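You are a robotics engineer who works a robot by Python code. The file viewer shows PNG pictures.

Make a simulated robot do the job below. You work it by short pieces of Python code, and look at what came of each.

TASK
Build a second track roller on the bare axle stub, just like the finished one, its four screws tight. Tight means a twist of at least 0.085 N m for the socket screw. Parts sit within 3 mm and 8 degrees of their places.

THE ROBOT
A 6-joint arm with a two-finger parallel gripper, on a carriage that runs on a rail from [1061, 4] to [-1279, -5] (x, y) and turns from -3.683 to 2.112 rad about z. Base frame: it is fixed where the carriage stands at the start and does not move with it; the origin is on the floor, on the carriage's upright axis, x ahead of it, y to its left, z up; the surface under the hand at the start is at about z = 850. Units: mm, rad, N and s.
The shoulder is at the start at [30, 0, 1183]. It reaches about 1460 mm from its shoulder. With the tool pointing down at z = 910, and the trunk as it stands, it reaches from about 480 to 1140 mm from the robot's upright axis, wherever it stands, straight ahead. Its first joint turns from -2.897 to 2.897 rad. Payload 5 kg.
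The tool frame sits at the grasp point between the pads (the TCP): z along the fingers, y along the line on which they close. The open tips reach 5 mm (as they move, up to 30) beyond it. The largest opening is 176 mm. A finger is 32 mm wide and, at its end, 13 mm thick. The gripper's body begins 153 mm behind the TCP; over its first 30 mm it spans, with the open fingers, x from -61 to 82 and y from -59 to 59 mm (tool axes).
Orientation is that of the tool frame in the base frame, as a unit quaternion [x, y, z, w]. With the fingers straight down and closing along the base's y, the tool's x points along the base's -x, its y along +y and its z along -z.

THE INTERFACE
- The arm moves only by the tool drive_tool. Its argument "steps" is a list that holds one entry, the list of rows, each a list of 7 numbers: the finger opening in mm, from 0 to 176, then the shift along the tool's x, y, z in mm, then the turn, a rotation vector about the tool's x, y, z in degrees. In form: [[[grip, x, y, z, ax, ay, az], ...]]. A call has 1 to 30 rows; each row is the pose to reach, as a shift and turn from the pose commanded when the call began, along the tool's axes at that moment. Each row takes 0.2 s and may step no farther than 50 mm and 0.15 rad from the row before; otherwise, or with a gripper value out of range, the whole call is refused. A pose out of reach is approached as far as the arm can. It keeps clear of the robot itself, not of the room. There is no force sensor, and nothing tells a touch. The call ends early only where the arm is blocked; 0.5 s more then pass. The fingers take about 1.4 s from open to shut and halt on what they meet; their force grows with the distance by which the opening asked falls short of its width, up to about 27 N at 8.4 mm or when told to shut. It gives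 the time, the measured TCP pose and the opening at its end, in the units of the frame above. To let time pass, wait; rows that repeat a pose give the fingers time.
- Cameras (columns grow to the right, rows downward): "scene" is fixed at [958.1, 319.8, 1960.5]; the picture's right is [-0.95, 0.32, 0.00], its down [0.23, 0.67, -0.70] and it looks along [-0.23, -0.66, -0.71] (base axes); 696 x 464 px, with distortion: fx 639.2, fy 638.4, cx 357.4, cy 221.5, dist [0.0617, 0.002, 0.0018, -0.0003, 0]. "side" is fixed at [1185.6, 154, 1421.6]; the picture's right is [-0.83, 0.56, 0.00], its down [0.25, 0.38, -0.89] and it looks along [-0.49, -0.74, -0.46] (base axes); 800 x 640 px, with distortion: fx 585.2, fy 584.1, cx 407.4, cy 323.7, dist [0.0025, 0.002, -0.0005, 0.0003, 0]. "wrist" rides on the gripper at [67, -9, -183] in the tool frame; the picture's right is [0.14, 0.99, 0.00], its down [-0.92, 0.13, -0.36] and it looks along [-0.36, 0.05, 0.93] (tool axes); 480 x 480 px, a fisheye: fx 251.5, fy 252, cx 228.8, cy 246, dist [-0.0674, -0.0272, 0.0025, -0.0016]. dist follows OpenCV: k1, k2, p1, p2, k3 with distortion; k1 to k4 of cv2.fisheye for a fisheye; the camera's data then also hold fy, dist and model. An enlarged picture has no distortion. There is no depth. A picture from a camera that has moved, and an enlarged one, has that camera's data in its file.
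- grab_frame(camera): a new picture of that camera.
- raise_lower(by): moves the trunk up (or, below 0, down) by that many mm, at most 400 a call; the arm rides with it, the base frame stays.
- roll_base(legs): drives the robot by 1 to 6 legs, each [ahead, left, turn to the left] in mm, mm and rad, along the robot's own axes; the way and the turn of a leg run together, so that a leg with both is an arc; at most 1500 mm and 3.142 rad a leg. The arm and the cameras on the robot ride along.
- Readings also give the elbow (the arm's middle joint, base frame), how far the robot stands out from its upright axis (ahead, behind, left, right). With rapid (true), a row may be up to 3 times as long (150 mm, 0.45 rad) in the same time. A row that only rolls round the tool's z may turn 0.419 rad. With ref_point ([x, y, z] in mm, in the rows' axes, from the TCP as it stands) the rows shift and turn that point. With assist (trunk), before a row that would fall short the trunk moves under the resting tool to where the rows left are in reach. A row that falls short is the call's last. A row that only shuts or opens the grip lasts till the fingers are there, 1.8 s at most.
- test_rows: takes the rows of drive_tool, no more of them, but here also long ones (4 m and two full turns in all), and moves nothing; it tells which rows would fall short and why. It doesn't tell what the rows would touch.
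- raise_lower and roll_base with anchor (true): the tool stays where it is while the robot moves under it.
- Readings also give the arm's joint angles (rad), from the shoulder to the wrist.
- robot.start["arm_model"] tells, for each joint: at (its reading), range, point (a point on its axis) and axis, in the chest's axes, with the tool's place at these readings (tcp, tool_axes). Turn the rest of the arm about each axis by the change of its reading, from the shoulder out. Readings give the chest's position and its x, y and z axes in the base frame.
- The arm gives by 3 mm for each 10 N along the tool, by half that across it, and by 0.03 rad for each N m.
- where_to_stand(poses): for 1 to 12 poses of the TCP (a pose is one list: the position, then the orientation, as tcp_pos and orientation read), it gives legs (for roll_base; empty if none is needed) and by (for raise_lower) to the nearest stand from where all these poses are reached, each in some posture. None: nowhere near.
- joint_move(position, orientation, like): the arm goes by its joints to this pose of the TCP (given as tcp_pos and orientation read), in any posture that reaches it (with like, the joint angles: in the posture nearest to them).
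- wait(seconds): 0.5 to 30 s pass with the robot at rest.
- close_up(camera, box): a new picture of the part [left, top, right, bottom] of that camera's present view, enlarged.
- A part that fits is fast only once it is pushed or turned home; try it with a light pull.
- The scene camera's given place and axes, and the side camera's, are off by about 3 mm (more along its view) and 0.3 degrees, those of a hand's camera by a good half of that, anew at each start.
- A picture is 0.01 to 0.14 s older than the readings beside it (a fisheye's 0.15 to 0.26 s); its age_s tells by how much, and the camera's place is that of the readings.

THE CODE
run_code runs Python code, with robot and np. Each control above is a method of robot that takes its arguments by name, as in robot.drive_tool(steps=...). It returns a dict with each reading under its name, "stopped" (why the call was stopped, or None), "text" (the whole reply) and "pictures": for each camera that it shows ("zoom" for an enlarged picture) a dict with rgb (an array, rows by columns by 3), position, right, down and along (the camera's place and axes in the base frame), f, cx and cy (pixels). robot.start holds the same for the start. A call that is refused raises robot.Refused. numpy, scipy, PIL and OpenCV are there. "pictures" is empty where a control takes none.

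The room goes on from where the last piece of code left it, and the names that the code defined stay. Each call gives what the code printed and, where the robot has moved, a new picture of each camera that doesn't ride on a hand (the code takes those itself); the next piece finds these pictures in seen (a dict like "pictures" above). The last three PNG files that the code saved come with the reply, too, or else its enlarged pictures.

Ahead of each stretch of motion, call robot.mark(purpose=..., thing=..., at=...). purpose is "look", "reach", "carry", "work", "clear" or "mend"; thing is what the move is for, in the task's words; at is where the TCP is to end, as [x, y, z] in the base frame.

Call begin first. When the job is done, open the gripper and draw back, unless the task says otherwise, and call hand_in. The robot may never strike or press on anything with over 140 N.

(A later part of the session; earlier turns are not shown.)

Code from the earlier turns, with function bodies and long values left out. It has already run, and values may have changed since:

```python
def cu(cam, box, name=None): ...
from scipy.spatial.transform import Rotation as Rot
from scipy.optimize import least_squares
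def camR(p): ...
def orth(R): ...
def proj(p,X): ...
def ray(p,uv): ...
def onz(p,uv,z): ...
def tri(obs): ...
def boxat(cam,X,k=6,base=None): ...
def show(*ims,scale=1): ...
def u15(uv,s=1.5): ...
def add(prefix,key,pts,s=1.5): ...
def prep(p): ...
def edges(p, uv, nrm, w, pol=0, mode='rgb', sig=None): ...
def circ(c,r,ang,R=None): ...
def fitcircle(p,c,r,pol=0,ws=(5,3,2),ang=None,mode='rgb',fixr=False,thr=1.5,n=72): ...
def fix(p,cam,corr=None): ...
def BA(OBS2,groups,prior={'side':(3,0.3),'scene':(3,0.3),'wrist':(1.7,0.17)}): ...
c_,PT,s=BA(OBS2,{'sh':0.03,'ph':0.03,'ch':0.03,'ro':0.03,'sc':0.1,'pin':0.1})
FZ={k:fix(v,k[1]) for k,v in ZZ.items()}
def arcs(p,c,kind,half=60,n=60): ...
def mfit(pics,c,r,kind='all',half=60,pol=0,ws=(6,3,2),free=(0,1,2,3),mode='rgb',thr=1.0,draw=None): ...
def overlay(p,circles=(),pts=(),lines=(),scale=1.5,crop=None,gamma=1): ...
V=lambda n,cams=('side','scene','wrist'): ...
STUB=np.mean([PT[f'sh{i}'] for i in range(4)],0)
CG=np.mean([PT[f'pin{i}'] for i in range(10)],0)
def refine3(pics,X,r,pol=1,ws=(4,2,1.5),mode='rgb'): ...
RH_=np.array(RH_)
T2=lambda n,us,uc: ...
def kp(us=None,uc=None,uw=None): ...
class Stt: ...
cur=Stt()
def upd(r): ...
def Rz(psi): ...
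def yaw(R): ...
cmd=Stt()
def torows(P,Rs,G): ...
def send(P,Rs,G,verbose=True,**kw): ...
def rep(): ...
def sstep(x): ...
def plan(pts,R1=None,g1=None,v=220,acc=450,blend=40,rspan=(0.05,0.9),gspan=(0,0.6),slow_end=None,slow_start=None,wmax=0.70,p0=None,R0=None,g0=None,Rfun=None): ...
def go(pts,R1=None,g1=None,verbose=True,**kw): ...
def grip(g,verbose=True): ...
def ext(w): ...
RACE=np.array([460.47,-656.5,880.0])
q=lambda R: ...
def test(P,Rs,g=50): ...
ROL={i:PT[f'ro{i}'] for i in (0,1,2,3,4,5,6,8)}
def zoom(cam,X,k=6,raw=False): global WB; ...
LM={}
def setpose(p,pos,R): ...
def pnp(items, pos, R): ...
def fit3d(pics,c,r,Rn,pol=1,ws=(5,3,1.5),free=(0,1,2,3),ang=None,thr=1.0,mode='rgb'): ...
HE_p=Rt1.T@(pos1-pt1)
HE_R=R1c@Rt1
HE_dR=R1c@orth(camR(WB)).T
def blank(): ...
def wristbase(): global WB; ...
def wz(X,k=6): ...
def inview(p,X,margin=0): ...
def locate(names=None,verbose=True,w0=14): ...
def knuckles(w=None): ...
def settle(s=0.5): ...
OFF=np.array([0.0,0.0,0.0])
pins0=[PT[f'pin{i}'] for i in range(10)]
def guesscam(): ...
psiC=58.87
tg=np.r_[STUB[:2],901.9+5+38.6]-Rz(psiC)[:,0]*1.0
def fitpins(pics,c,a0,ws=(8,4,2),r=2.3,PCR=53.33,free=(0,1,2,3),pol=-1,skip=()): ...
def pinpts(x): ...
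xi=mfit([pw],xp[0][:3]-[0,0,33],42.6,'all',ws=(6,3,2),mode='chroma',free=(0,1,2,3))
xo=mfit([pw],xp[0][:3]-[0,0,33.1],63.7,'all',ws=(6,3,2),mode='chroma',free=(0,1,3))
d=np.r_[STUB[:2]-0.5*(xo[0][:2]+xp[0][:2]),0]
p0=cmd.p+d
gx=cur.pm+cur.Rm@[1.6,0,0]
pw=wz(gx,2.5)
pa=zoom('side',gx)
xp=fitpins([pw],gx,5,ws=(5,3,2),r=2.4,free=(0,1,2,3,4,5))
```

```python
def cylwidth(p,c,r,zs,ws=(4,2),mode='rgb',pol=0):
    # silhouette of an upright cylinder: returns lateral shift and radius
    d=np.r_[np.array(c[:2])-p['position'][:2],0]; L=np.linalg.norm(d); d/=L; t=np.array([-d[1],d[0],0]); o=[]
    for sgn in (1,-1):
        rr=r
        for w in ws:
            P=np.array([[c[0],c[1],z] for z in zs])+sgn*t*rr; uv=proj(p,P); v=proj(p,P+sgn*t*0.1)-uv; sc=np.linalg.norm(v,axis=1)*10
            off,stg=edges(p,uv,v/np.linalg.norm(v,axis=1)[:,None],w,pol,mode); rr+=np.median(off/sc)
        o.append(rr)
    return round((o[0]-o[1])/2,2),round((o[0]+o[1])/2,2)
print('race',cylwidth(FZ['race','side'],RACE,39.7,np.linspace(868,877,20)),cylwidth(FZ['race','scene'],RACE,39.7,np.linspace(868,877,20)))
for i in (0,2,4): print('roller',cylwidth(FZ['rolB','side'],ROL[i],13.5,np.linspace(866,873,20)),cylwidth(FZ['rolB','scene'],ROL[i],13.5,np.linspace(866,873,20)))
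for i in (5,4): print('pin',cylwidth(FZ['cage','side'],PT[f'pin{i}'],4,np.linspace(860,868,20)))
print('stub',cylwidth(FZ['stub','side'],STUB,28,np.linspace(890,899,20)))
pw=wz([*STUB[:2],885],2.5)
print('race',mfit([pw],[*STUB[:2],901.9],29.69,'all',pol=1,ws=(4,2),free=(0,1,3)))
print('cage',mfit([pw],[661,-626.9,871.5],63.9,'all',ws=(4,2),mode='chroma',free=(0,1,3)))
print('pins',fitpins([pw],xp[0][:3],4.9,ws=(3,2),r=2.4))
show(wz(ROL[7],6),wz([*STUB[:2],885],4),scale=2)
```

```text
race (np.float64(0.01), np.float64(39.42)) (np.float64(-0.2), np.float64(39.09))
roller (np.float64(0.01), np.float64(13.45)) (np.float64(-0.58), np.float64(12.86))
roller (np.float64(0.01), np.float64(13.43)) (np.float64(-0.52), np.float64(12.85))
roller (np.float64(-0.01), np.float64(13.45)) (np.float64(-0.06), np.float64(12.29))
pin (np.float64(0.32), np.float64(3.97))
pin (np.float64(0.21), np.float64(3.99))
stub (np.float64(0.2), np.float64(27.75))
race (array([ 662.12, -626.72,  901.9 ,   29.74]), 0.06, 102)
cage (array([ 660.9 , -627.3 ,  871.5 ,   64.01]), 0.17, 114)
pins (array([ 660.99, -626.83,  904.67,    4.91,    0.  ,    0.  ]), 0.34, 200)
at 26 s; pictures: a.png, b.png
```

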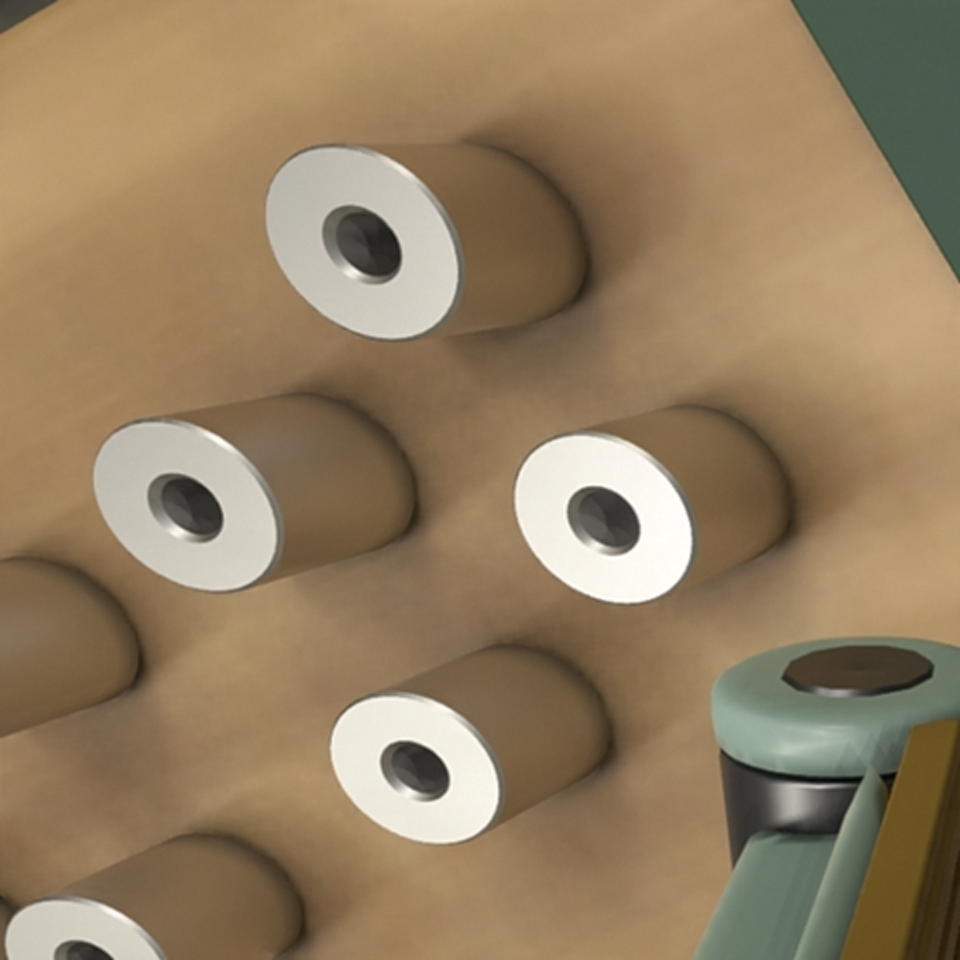

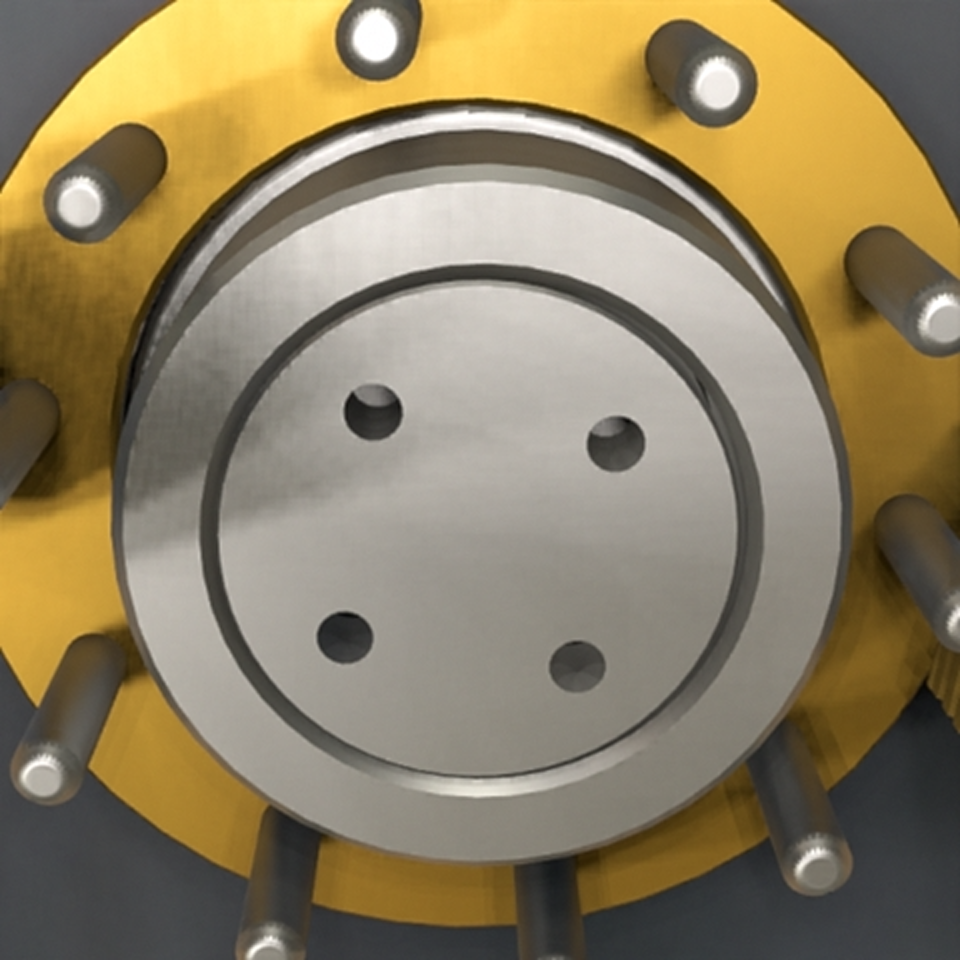

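```python
robot.mark(purpose='work',thing='pinned cage',at=[661.3,-628.1,905])
p0=cmd.p.copy()
send([p0+[0.7,0.15,0.5],p0+[1.4,0.3,0.4]],[cmd.R]*2,[cmd.g]*2); settle()
locate(); pw=wz([*STUB[:2],885],2.5)
print('cage',mfit([pw],[661.8,-626.9,871.5],64,'all',ws=(4,2),mode='chroma',free=(0,1,3)))
xp=fitpins([pw],[661.8,-626.7,904.6],4.9,ws=(4,3,2),r=2.4); print('pins',xp)
blank()
```

```text
t 26.3 tcp [ 661.9 -628.6  904.6] err [ 0.03 -0.81 -0.7 ] rot err [ 0.06 -0.1  -0.05] g 115.1 q [0.965, 0.77, 0.0, 1.829, 0.003, 0.539, 1.148]
locate ['sh0', 'ph0', 'sh1', 'ph1', 'sh2', 'ph2', 'sh3', 'ph3', 'ro2', 'ro3', 'ro4', 'ro5', 'ro6', 'ro8', 'ro7'] res px 0.34 tcp [ 661.85 -627.34  904.76] minus reading [0.15 1.16 0.16] tilt z [ 0.1  -0.08] yaw 59.03 rot vs read [ 0.28 -0.15  0.06]
cage (array([ 662.5 , -626.3 ,  871.5 ,   64.04]), 0.17, 116)
pins (array([ 662.6 , -625.83,  904.81,    4.93,    0.  ,    0.  ]), 0.32, 200)
at 27 s; pictures: scene, side
```

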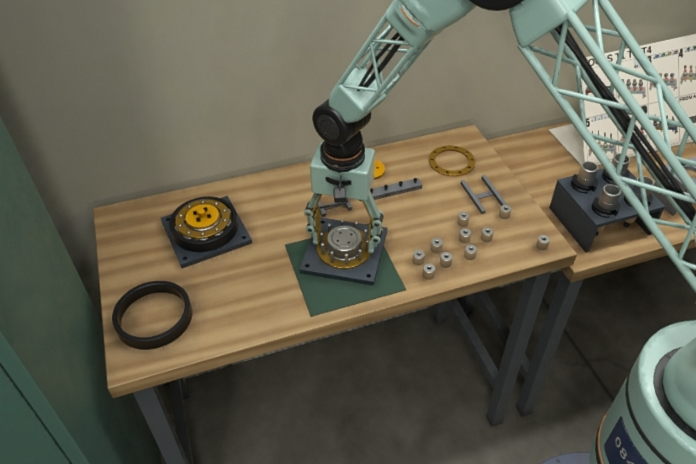

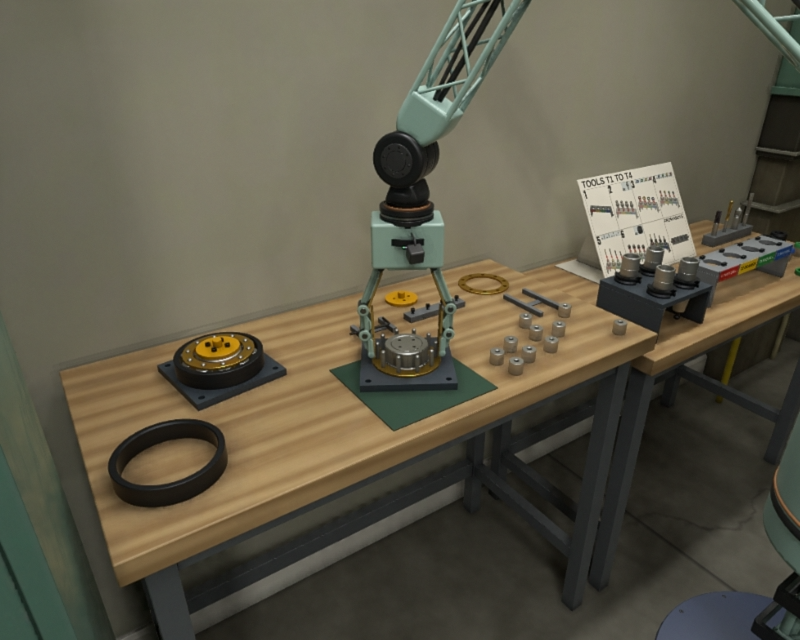

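```python
def clearance(c,psi,others,w=36,th=13.5):
    R=Rz(psi); best=1e9
    for o,ro in others:
        d=R.T@np.r_[np.array(o[:2])-c[:2],0]; dx=max(abs(d[0])-16,0); ay=abs(d[1]); dy=max(w/2-ay,ay-(w/2+th),0)
        best=min(best,np.hypot(dx,dy)-ro)
    return best
order=[7,8,5,6,4,3,1,2,0,9]; PSI={}
for k,i in enumerate(order):
    oth=[(ROL[j],13.5) for j in order[k+1:]]
    c=[(ps,clearance(ROL[i],ps,oth)) for ps in sorted(range(-25,156,5),key=lambda a:abs(a-60))]
    ok=[a for a in c if a[1]>=6]; PSI[i]=(ok[0] if ok else max(c,key=lambda a:a[1]))
print(PSI)
send([cmd.p+[-0.35,-0.45,-0.3]],[cmd.R],[cmd.g],verbose=False)
robot.mark(purpose='clear',thing='pinned cage',at=[661.5,-628,950])
grip(126,False)
i=7; X=ROL[i]
robot.mark(purpose='reach',thing='roller',at=[float(X[0]),float(X[1]),897])
go([[cmd.p[0],cmd.p[1],958],[X[0],X[1],945],[X[0],X[1],897.3]],Rz(PSI[i][0]),36,blend=[22,25],rspan=(0.2,0.8),gspan=(0.17,1),slow_end=(12,40)); settle()
del LM['ro7']
locate(); K=knuckles()
pw=wz(X,5); print(mfit([pw],[*X[:2],875.29],5.2,'all',ws=(10,5,2),free=(0,1,3)),X)
pa,pb_=zoom('side',[*STUB[:2],890]),zoom('scene',[*STUB[:2],890]); xp=fitpins([wz([*STUB[:2],904],3)],[662.1,-626.6,904.6],4.9,ws=(4,3,2),r=2.4,free=(0,1,3)); print(xp)
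show(pw,zoom('side',cur.p+[0,0,-10]),overlay(pb_,pts=pinpts(xp[0])))
```

```text
{7: (60, np.float64(7.458691396395054)), 8: (60, np.float64(12.70995853156169)), 5: (60, np.float64(10.907756137737096)), 6: (60, np.float64(14.388780940772364)), 4: (60, np.float64(20.860853018565926)), 3: (65, np.float64(6.90956339304897)), 1: (60, np.float64(24.374522086144765)), 2: (60, np.float64(56.5443425172172)), 0: (60, np.float64(77.38157965560801)), 9: (60, 1000000000.0)}
t 30.7 tcp [ 510.4 -548.3  897.7] err [-0.51 -1.71  0.4 ] rot err [ 0.04  0.16 -0.16] g 35.5 q [1.091, 0.665, 0.0, 2.176, -0.009, 0.304, 1.014]
locate ['sh0', 'ph0', 'sh1', 'sh2', 'ph2', 'sh3', 'ph3', 'ro2', 'ro4', 'ro8', 'ro9'] res px 0.6400000000000001 tcp [ 510.02 -546.77  897.68] minus reading [-0.48  1.53 -0.02] tilt z [-0.2  -0.14] yaw 60.08 rot vs read [ 0.33 -0.22  0.06]
[ 551.48 -549.77  963.92] 0.18 tool [ 19.27  35.99 -66.34]
[ 550.22 -549.15  914.06] 0.14 tool [ 19.21  34.72 -16.47]
[ 487.49 -512.5   964.14] 0.13 tool [ 19.35 -38.06 -66.35]
[ 488.27 -513.27  914.19] 0.17 tool [ 19.11 -36.87 -16.4 ]
(array([ 510.9 , -546.44,  875.29,    5.36]), 0.09, 120) [ 510.91 -546.59  875.25]
(array([ 660.3 , -624.84,  904.6 ,    4.9 ,    0.  ,    0.  ]), 0.26, 200)
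at 31 s; pictures: scene, side, a.png, b.png, c.png
```

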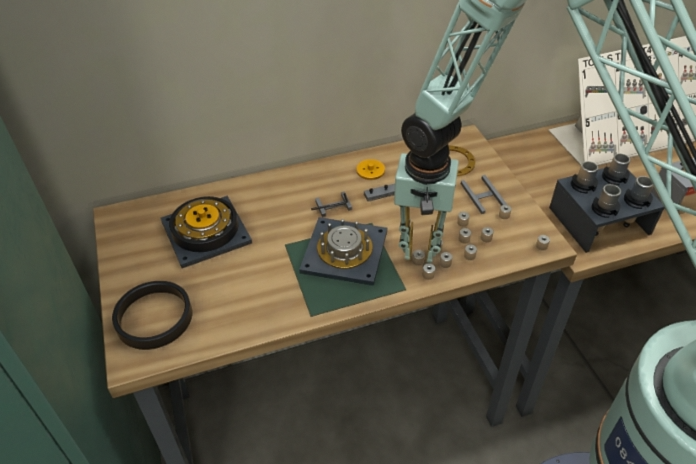

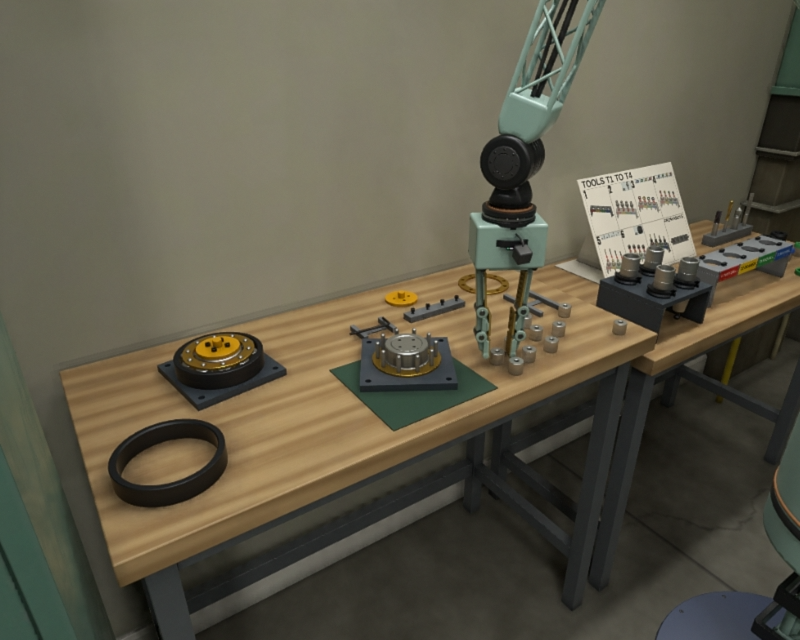

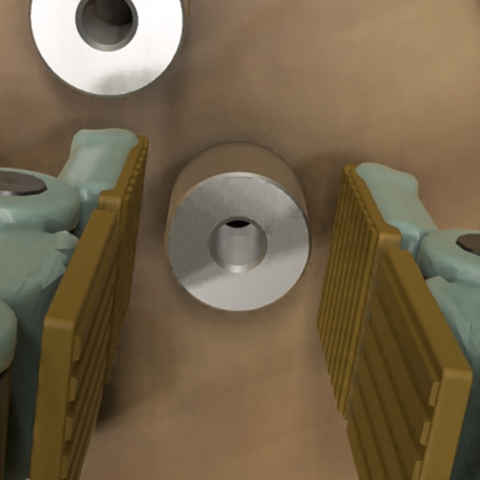

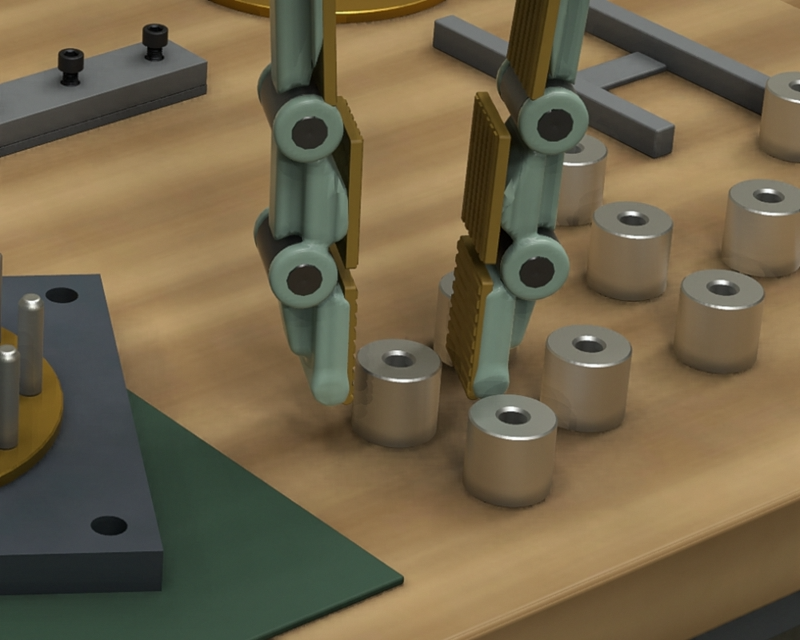

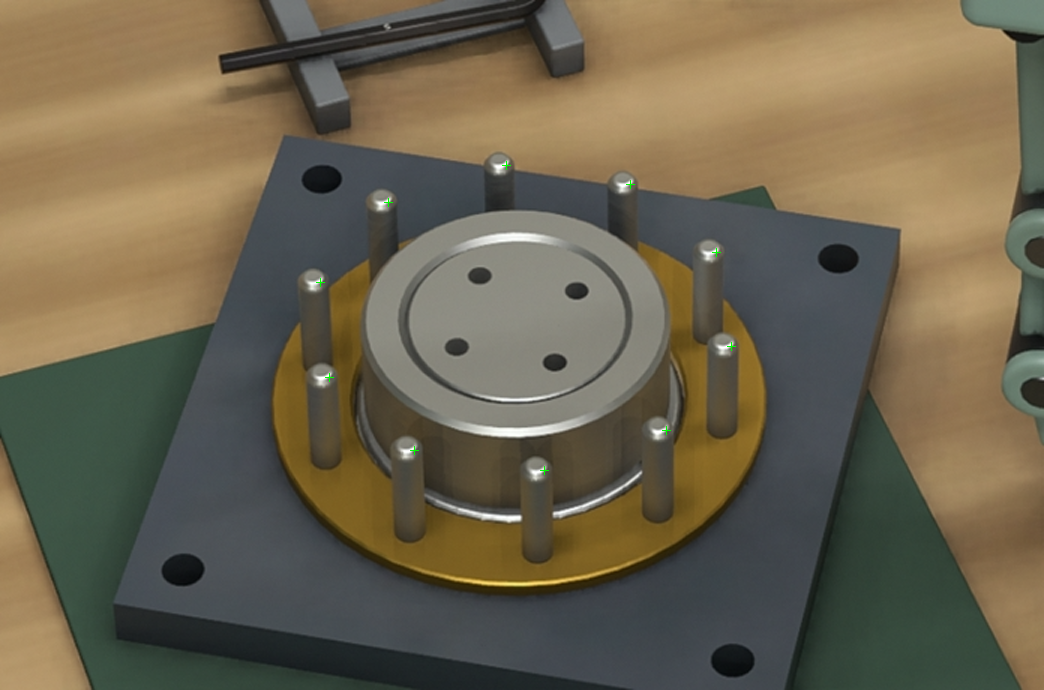

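```python
xc=mfit([pa,pb_],[662.1,-626.6,871.3],63.8,'far',100,mode='chroma',ws=(4,2),free=(0,1,2,3)); print('cage rim',xc)
xp=fitpins([pb_],[662.2,-626.5,904.6],4.9,ws=(1.5,1.5),r=2.3,free=(0,1,3),pol=0); print(xp)
CC=np.array([662.2,-626.5,904.6]); A0=4.9
pin=lambda k:CC+[53.33*np.cos(np.radians(A0+36*k)),53.33*np.sin(np.radians(A0+36*k)),0]
grip(16)
k=0; psi=60
tg=pin(k)+[0,0,3+47.4]-Rz(psi)[:,0]*0.6
robot.mark(purpose='carry',thing='roller',at=[float(tg[0]),float(tg[1]),934.5])
go([[cmd.p[0],cmd.p[1],970],[tg[0],tg[1],970],tg],Rz(psi),blend=[35,13],slow_start=(4,50)); settle()
locate(); gx=cur.pm+cur.Rm@[0.6,0,22.4]; pw=wz(gx,4)
xr=mfit([pw],gx,12.95,'all',ws=(8,4,2),free=(0,1,2)); print(xr,'in tool',cur.Rm.T@(xr[0][:3]-cur.pm))
pw2=wz([*STUB[:2],904],3); xp=fitpins([pw2],CC,A0,ws=(3,2),r=2.4,free=(0,1,3),skip=(0,)); print(xp,'pin',pinpts(xp[0])[0])
show(overlay(pw2,[xr[0]],pts=pinpts(xp[0]),scale=2),zoom('side',gx-[0,0,20]))
```

```text
cage rim (array([ 661.53, -627.32,  871.53,   63.85]), 0.18, 75)
(array([ 661.52, -626.91,  904.6 ,    4.89,    0.  ,    0.  ]), 0.53, 194)
t 31.9 tcp [ 510.4 -548.4  897.7] err [-0.51 -1.81  0.4 ] rot err [ 0.04  0.16 -0.16] g 25.9 q [1.091, 0.665, 0.0, 2.176, -0.01, 0.304, 1.016]
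t 34.8 tcp [ 713.1 -622.4  953.6] err [-1.94  0.06 -1.4 ] rot err [-0.06  0.1  -0.16] g 25.1 q [0.906, 0.738, 0.0, 1.749, -0.003, 0.654, 1.194]
locate ['ph0', 'ph1', 'sh2', 'ph2', 'ph3', 'ro1', 'ro2', 'ro3', 'ro4', 'ro5', 'ro6', 'ro8'] res px 0.38 tcp [ 713.62 -621.72  954.08] minus reading [0.32 0.68 0.28] tilt z [-0.21 -0.14] yaw 60.10 rot vs read [ 0.24 -0.16  0.07]
(array([ 713.77, -621.45,  931.72,   12.95]), 0.3, 108) in tool [ 0.39  0.04 22.36]
(array([ 661.49, -626.8 ,  904.6 ,    4.83,    0.  ,    0.  ]), 0.29, 159) pin [ 714.64 -622.31  904.6 ]
at 35 s; pictures: scene, side, a.png, b.png
```

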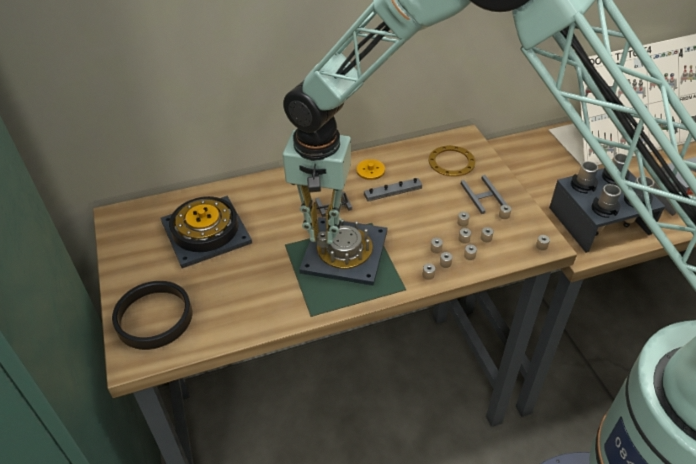

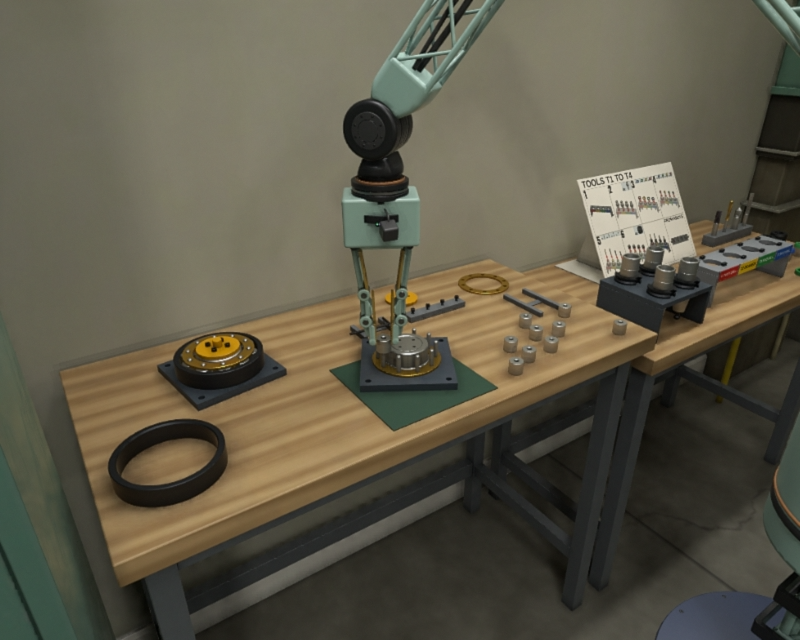

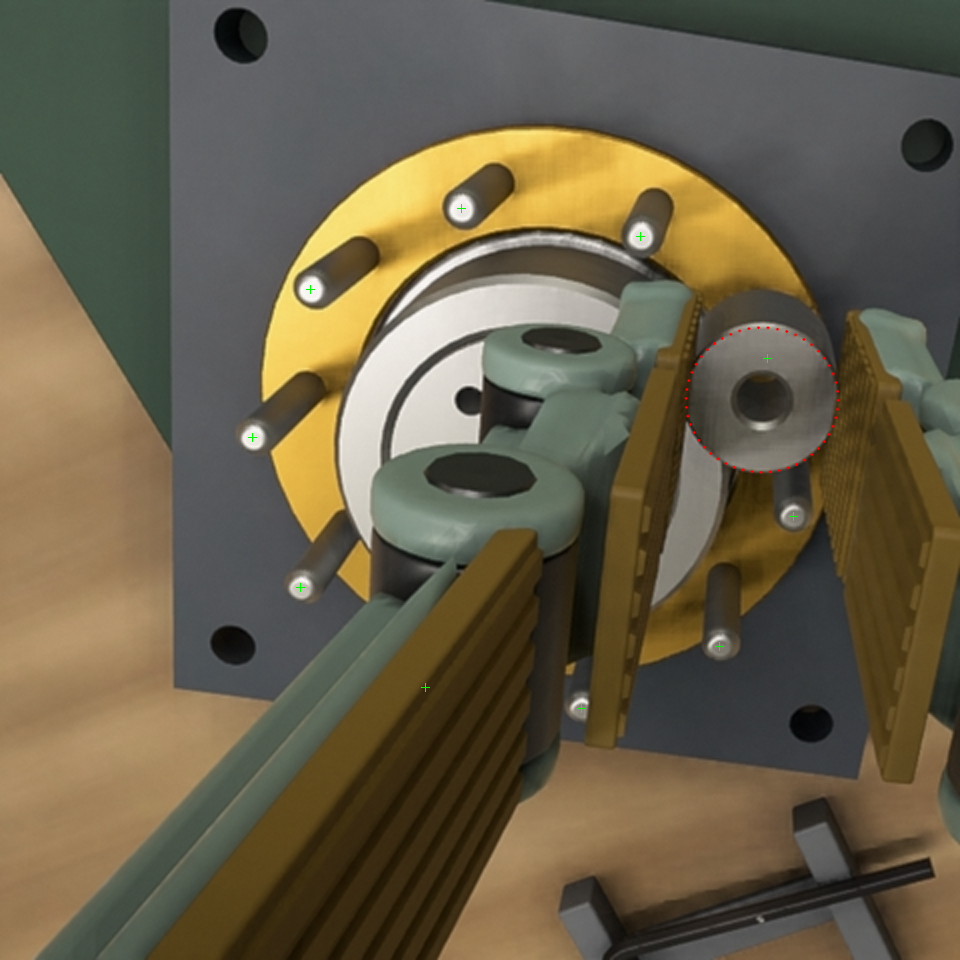

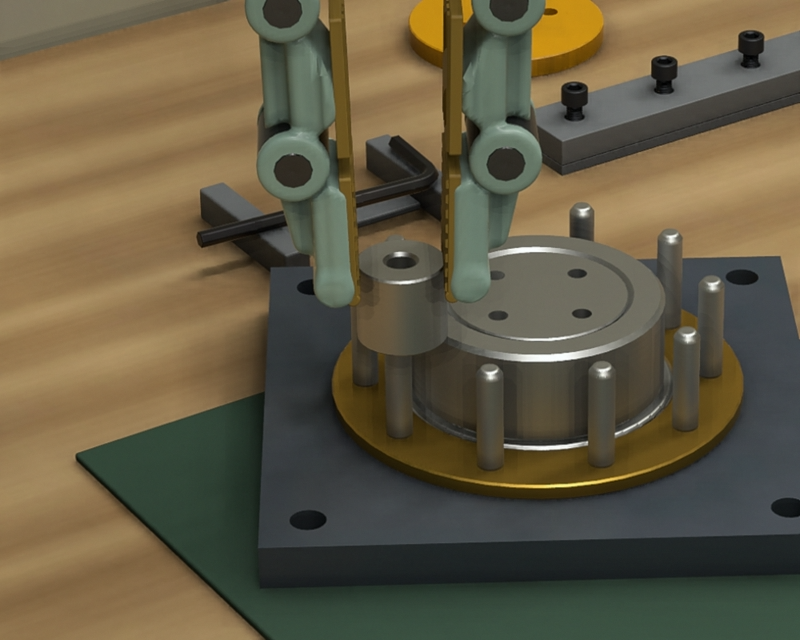

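```python
p0=cmd.p+[1.3,-0.85,0]
go([p0+[0,0,-1],p0+[0,0,-19.7]],v=35,blend=1,slow_start=(6,15)); settle()
locate(); gx=cur.pm+cur.Rm@[0.4,0,22.4]; pw=wz(gx,4)
xr=mfit([pw],gx,12.95,'all',ws=(8,4,2),free=(0,1,2)); print(xr,'in tool',cur.Rm.T@(xr[0][:3]-cur.pm))
ps=zoom('side',gx-[0,0,10])
assert abs((cur.Rm.T@(xr[0][:3]-cur.pm))[2]-22.4)<1.5 and cur.pm[2]<936
robot.mark(purpose='clear',thing='roller',at=[715,-622,948])
grip(36); settle()
show(ps,zoom('side',gx-[0,0,10]))
```

```text
t 36.7 tcp [ 716.9 -624.4  934.5] err [ 0.56 -1.09 -0.8 ] rot err [ 0.08  0.31 -0.16] g 25.1 q [0.904, 0.766, 0.0, 1.745, -0.005, 0.635, 1.197]
locate ['ph0', 'ph1', 'sh2', 'ph2', 'ph3', 'ro2', 'ro3', 'ro4', 'ro5', 'ro6', 'ro8'] res px 0.44000000000000006 tcp [ 715.37 -623.93  933.77] minus reading [-1.33  0.37 -0.73] tilt z [-0.2  -0.14] yaw 60.09 rot vs read [ 0.29 -0.12  0.02]
(array([ 715.52, -623.84,  910.87,   12.95]), 0.31, 106) in tool [ 0.24  0.12 22.9 ]
t 37.9 tcp [ 716.7 -624.3  934.5] err [ 0.36 -0.99 -0.8 ] rot err [-0.06  0.1  -0.16] g 35.7 q [0.904, 0.764, 0.0, 1.747, -0.003, 0.632, 1.196]
at 38 s; pictures: scene, side, a.png, b.png
```

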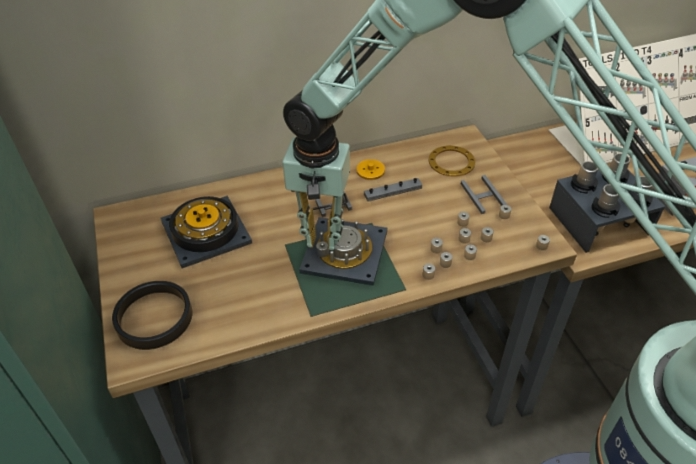

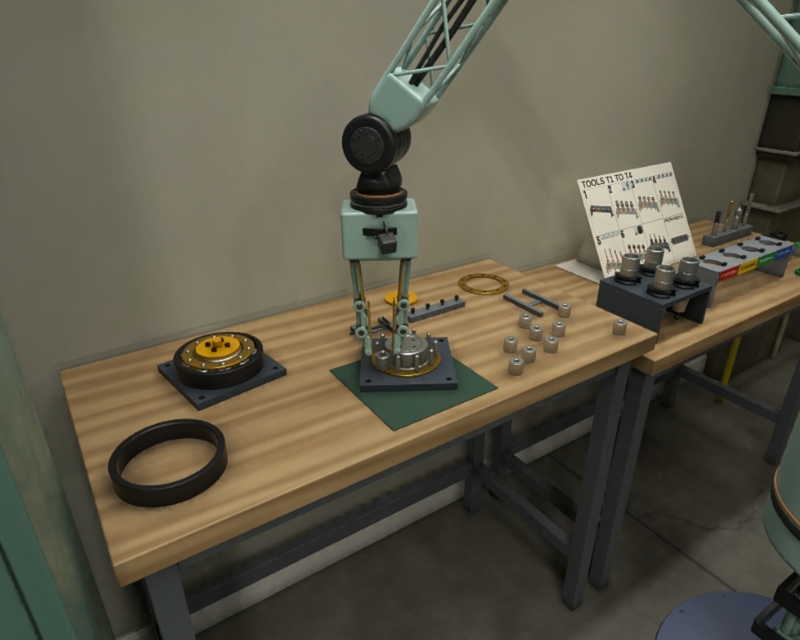

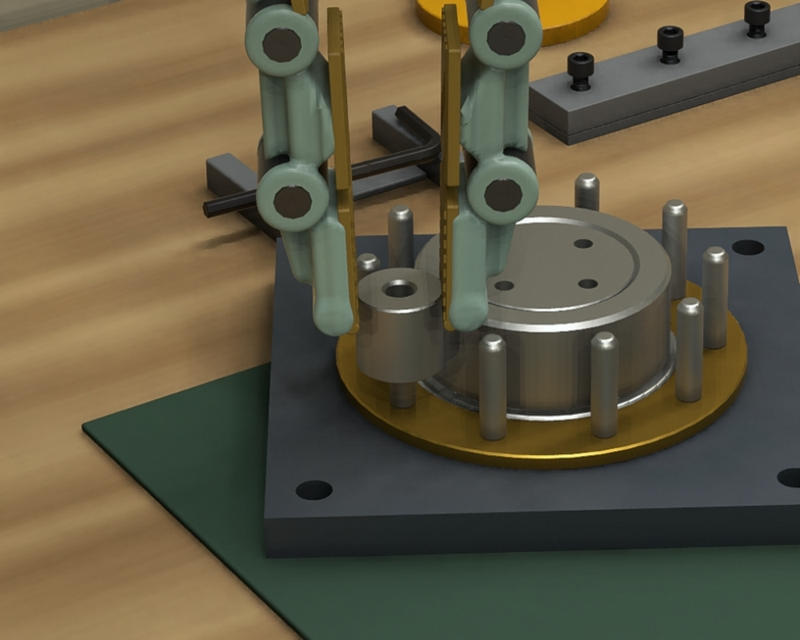

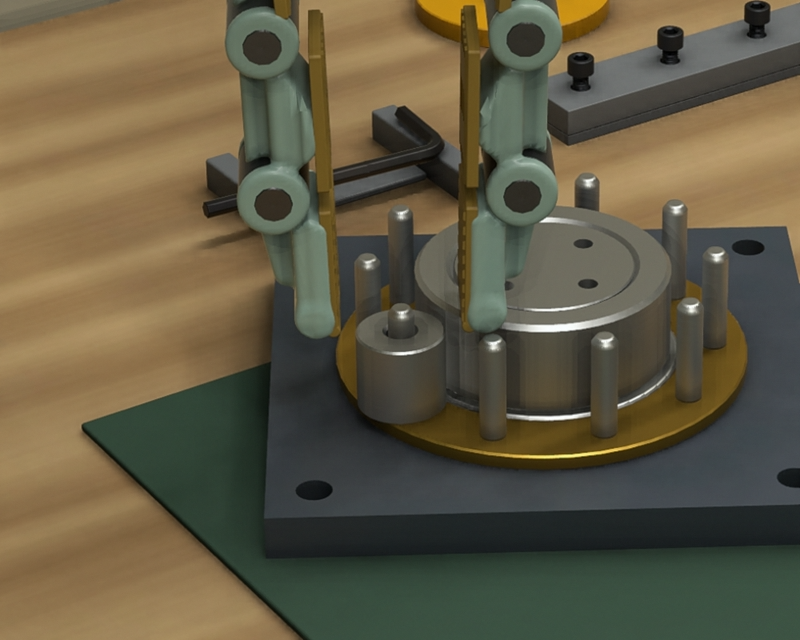

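```python
def measure_cage(verbose=True):
    global CC,A0
    pw2=wz([*STUB[:2],904],2.5); best=None
    for dA in (0,-1.2,1.2):
        xp=fitpins([pw2],[662.1,-626.7,904.6],A0+dA,ws=(5,3,2),r=2.4,free=(0,1,3))
        if best is None or xp[1]<best[1]: best=xp
    if verbose: print('  cage',best)
    if best[1]<0.6 and np.linalg.norm(best[0][:2]-STUB[:2])<1.8: CC=best[0][:3]; A0=best[0][3]
    return pw2
def do_roller(i,k):
    X=ROL[i]; psi=PSI[i][0]; LM.pop(f'ro{i}',None)
    robot.mark(purpose='reach',thing='roller',at=[float(X[0]),float(X[1]),897.5])
    go([[cmd.p[0],cmd.p[1],955],[X[0],X[1],940],[X[0]+0.6,X[1],897.5]],Rz(psi),36,blend=[14,25],slow_end=(10,50),verbose=False)
    pt,Rt=locate(verbose=False); off=Rt.T@(np.r_[X[:2],875.29]-pt); print('roller',i,'in tool before closing',off,'err',pt-cmd.p)
    assert abs(off[1])<3.5 and abs(off[0])<4 and 20<off[2]<24.5
    grip(16,False); assert 24<cur.g<28, cur.g
    P=pin(k); rad=np.r_[(P-CC)[:2]/53.33,0]
    tg=np.r_[P[:2],905.8+28.8]+0.15*rad-Rz(60)[:,0]*off[0]-ERR
    robot.mark(purpose='carry',thing='roller',at=[float(a) for a in tg])
    go([[cmd.p[0],cmd.p[1],972],[tg[0],tg[1],974],tg],Rz(60),blend=[35,14],slow_start=(4,50),slow_end=(24,28),verbose=False)
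    pt,Rt=locate(verbose=False); gx=pt+Rt@[off[0],0,off[2]]; pw=wz(gx,4)
    xr=mfit([pw],gx,12.95,'all',ws=(8,4,2),free=(0,1,2)); it=Rt.T@(xr[0][:3]-pt)
    print('  at pin',k,'err',pt-cmd.p,'roller-pin',(xr[0][:3]-P),'in tool',it,'g',cur.g)
    assert abs(it[2]-off[2])<1.8 and pt[2]<937
    robot.mark(purpose='clear',thing='roller',at=[float(tg[0]),float(tg[1]),950])
    grip(36,False); locate(verbose=False); pw2=measure_cage()
    xs=mfit([wz(pin(k),4)],[*pin(k)[:2],896.5],12.95,'all',ws=(6,3,2),free=(0,1,2)); print('  seated',xs)
    return pw2
ERR=np.array([-1.0,-0.3,-1.2])
locate(); measure_cage()
pA=do_roller(8,3)
pB=do_roller(5,7)
show(overlay(pB,pts=[pin(k) for k in range(10)],scale=1.5),zoom('side',[*STUB[:2],890]))
```

```text
locate ['ph0', 'ph1', 'ph2', 'ph3', 'ro2', 'ro3', 'ro4', 'ro5', 'ro6', 'ro8'] res px 0.4 tcp [ 715.32 -623.94  933.83] minus reading [-1.38  0.36 -0.67] tilt z [-0.21 -0.11] yaw 60.09 rot vs read [ 0.27 -0.1   0.02]
  cage (array([ 662.17, -626.99,  904.6 ,    4.45,    0.  ,    0.  ]), 0.26, 180)
roller 8 in tool before closing [-0.29  0.66 23.93] err [-0.96  0.58  1.72]
  at pin 3 err [-0.65  0.29  1.99] roller-pin [-0.13  0.2  10.9 ] in tool [-0.87 -0.04 22.3 ] g 26.4
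Traceback (most recent call last):
  File "code38", line 32, in <module>
    pA=do_roller(8,3)
  File "code38", line 25, in do_roller
    assert abs(it[2]-off[2])<1.8 and pt[2]<937
           ^^^^^^^^^^^^^^^^^^^^^^^^^^^^^^^^^^^
AssertionError
at 45 s; pictures: scene, side, 442_zoom.png, 443_zoom.png, 444_zoom.png
```

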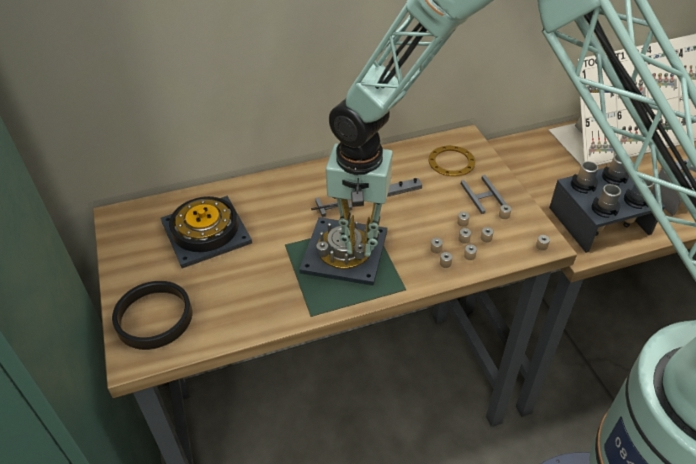

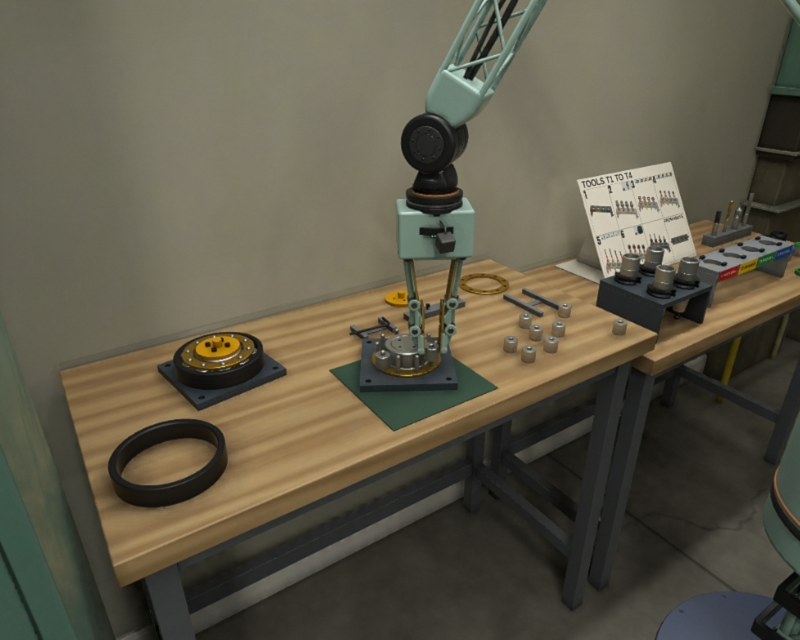

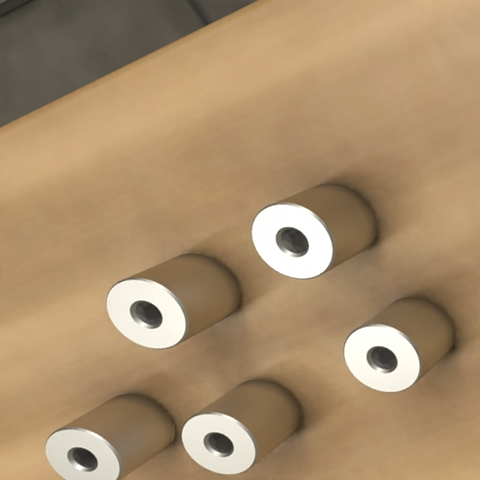

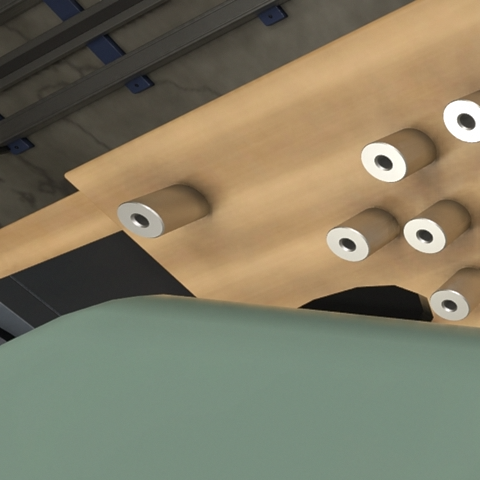

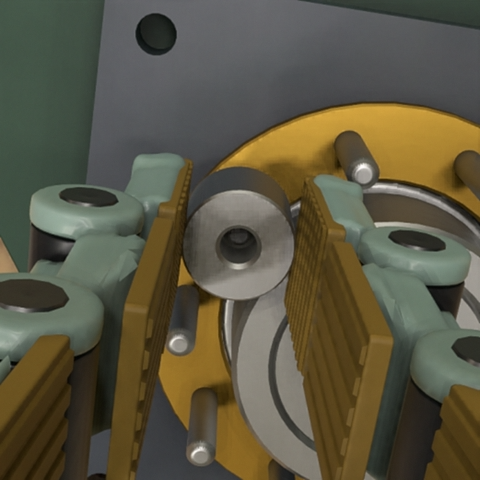

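```python
def release_roller(k,offx=0):
    P=pin(k)
    pt,Rt=locate(verbose=False); gx=pt+Rt@[offx,0,22.4]; pw=wz(gx,4)
    xr=mfit([pw],gx,12.95,'all',ws=(8,4,2),free=(0,1,2)); it=Rt.T@(xr[0][:3]-pt)
    print('  at pin',k,'err',pt-cmd.p,'roller-pin',(xr[0][:3]-P),'in tool',it,'g',cur.g)
    assert xr[0][2]<917 and pt[2]<938
    robot.mark(purpose='clear',thing='roller',at=[float(cmd.p[0]),float(cmd.p[1]),950])
    grip(36,False); locate(verbose=False); pw2=measure_cage()
    xs=mfit([wz(pin(k),4)],[*pin(k)[:2],896.5],12.95,'all',ws=(6,3,2),free=(0,1,2)); print('  seated',xs)
    return pw2
def do_roller(i,k):
    X=ROL[i]; psi=PSI[i][0]; LM.pop(f'ro{i}',None)
    robot.mark(purpose='reach',thing='roller',at=[float(X[0]),float(X[1]),897.5])
    go([[cmd.p[0],cmd.p[1],955],[X[0]+0.6,X[1],940],[X[0]+0.6,X[1],897.5]],Rz(psi),36,blend=[14,25],slow_end=(10,50),verbose=False)
    grip(16,False); assert 24<cur.g<28, cur.g
    pt,Rt=locate(verbose=False); off=Rt.T@(np.r_[X[:2],875.29]-pt); print('roller',i,'in tool',off,'err',pt-cmd.p)
    assert abs(off[1])<3.5 and abs(off[0])<4 and 20<off[2]<24.5
    P=pin(k); rad=np.r_[(P-CC)[:2]/53.33,0]
    tg=np.r_[P[:2],905.8+28.8]+0.15*rad-Rz(60)[:,0]*off[0]-ERR
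    robot.mark(purpose='carry',thing='roller',at=[float(a) for a in tg])
    go([[cmd.p[0],cmd.p[1],972],[tg[0],tg[1],974],tg],Rz(60),blend=[35,14],slow_start=(4,50),slow_end=(24,28),verbose=False); settle()
    return release_roller(k,off[0])
try:
    settle(); pA=release_roller(3,-0.6)
    ERR=np.array([-0.8,-0.1,-0.7])
    pB=do_roller(5,7)
finally:
    show(overlay(wz([*STUB[:2],904],2.5),pts=[pin(k) for k in range(10)],scale=1.2),zoom('side',[*STUB[:2],890]))
```

```text
at pin 3 err [-0.69  0.2  -1.32] roller-pin [-0.13  0.1   7.77] in tool [-0.88 -0.   22.11] g 26.4
  cage (array([ 662.06, -626.82,  904.6 ,    4.46,    0.  ,    0.  ]), 0.24, 166)
  seated (array([ 641.58, -577.89,  896.2 ,   12.95]), 0.13, 99)
roller 5 in tool [ 0.3  -0.44 20.61] err [-0.28 -0.46 -1.6 ]
  at pin 7 err [-1.41  0.39 -0.13] roller-pin [-0.73  0.16  9.78] in tool [ 0.17  0.06 20.79] g 26.3
  cage (array([ 661.83, -626.57,  904.6 ,    4.12,    0.  ,    0.  ]), 0.21, 191)
  seated (array([ 648.98, -678.52,  897.75,   12.95]), 0.21, 120)
at 55 s; pictures: scene, side, a.png, b.png
```

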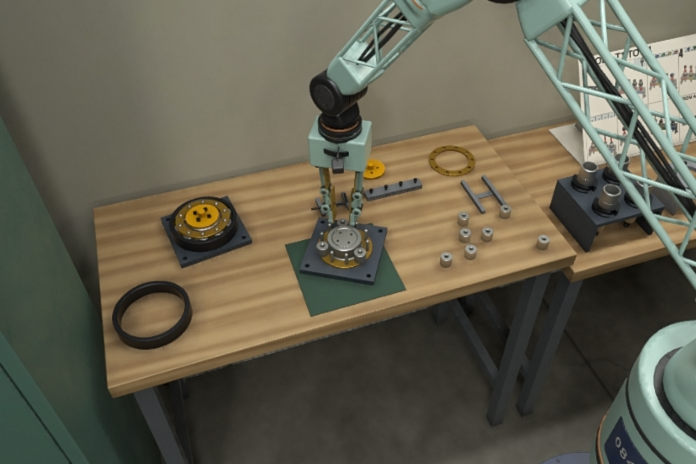

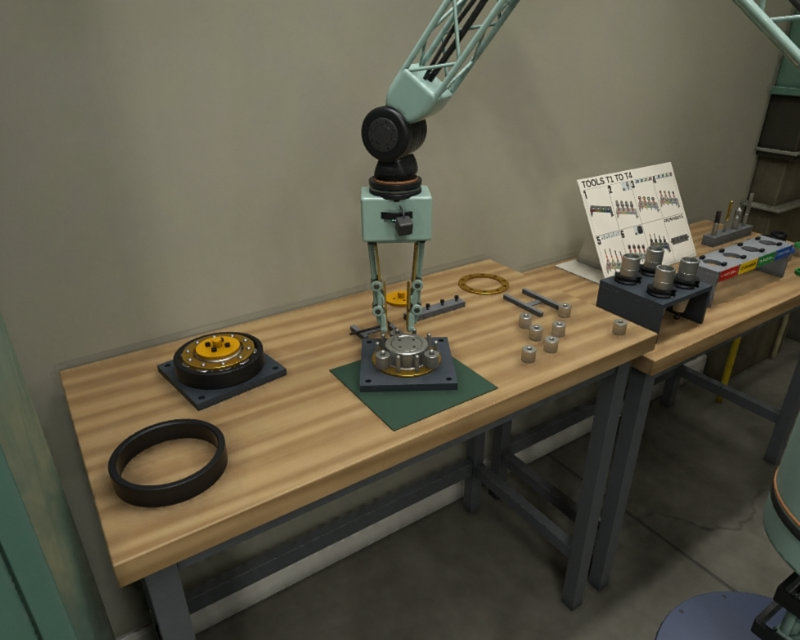

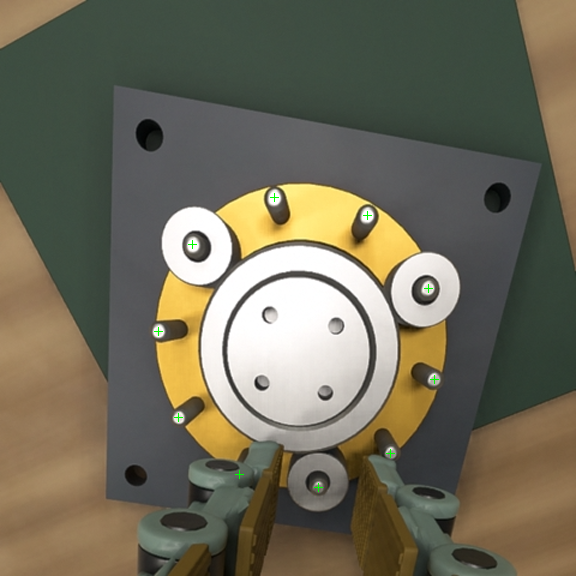

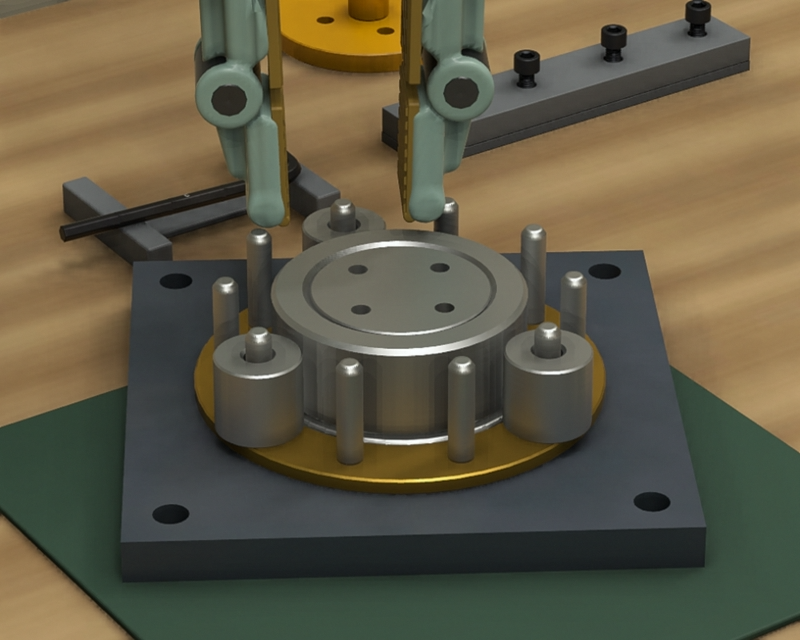

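```python
ERR=np.array([-1.0,0.1,-1.0])
for j in (1,3,5,7,9): LM[f'rh{j}']=(np.r_[RH_[j,:2],855.31],4.63,1)
try:
    for i,k in ((6,8),(4,9),(3,1),(1,2)): do_roller(i,k)
finally:
    show(overlay(wz([*STUB[:2],904],2.5),pts=[pin(k) for k in range(10)],scale=1.2),zoom('side',[*STUB[:2],890]))
```

```text
roller 6 in tool [ 0.81 -0.02 21.98] err [-0.91 -0.74 -0.23]
  at pin 8 err [-0.97  0.19 -0.65] roller-pin [-0.02 -0.16  8.46] in tool [ 0.72  0.05 21.88] g 25.5
  cage (array([ 661.89, -626.57,  904.6 ,    4.13,    0.  ,    0.  ]), 0.24, 188)
  seated (array([ 681.83, -676.09,  897.14,   12.95]), 0.13, 112)
roller 4 in tool [-0.19 -1.4  21.64] err [ 0.77 -0.55 -0.58]
  at pin 9 err [-1.17 -0.39 -1.34] roller-pin [-0.21 -0.73  7.97] in tool [-0.37  0.02 21.69] g 26.6
  cage (array([ 661.9 , -626.55,  904.6 ,    4.1 ,    0.  ,    0.  ]), 0.23, 160)
  seated (array([ 706.92, -655.31,  897.2 ,   12.95]), 0.2, 106)
roller 3 in tool [-1.    0.47 19.96] err [-0.61  1.18 -2.26]
Traceback (most recent call last):
  File "code40", line 5, in <module>
    for i,k in ((6,8),(4,9),(3,1),(1,2)): do_roller(i,k)
                                          ~~~~~~~~~^^^^^
  File "code39", line 18, in do_roller
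    assert abs(off[1])<3.5 and abs(off[0])<4 and 20<off[2]<24.5
           ^^^^^^^^^^^^^^^^^^^^^^^^^^^^^^^^^^^^^^^^^^^^^^^^^^^^
AssertionError
at 76 s; pictures: scene, side, a.png, b.png
```

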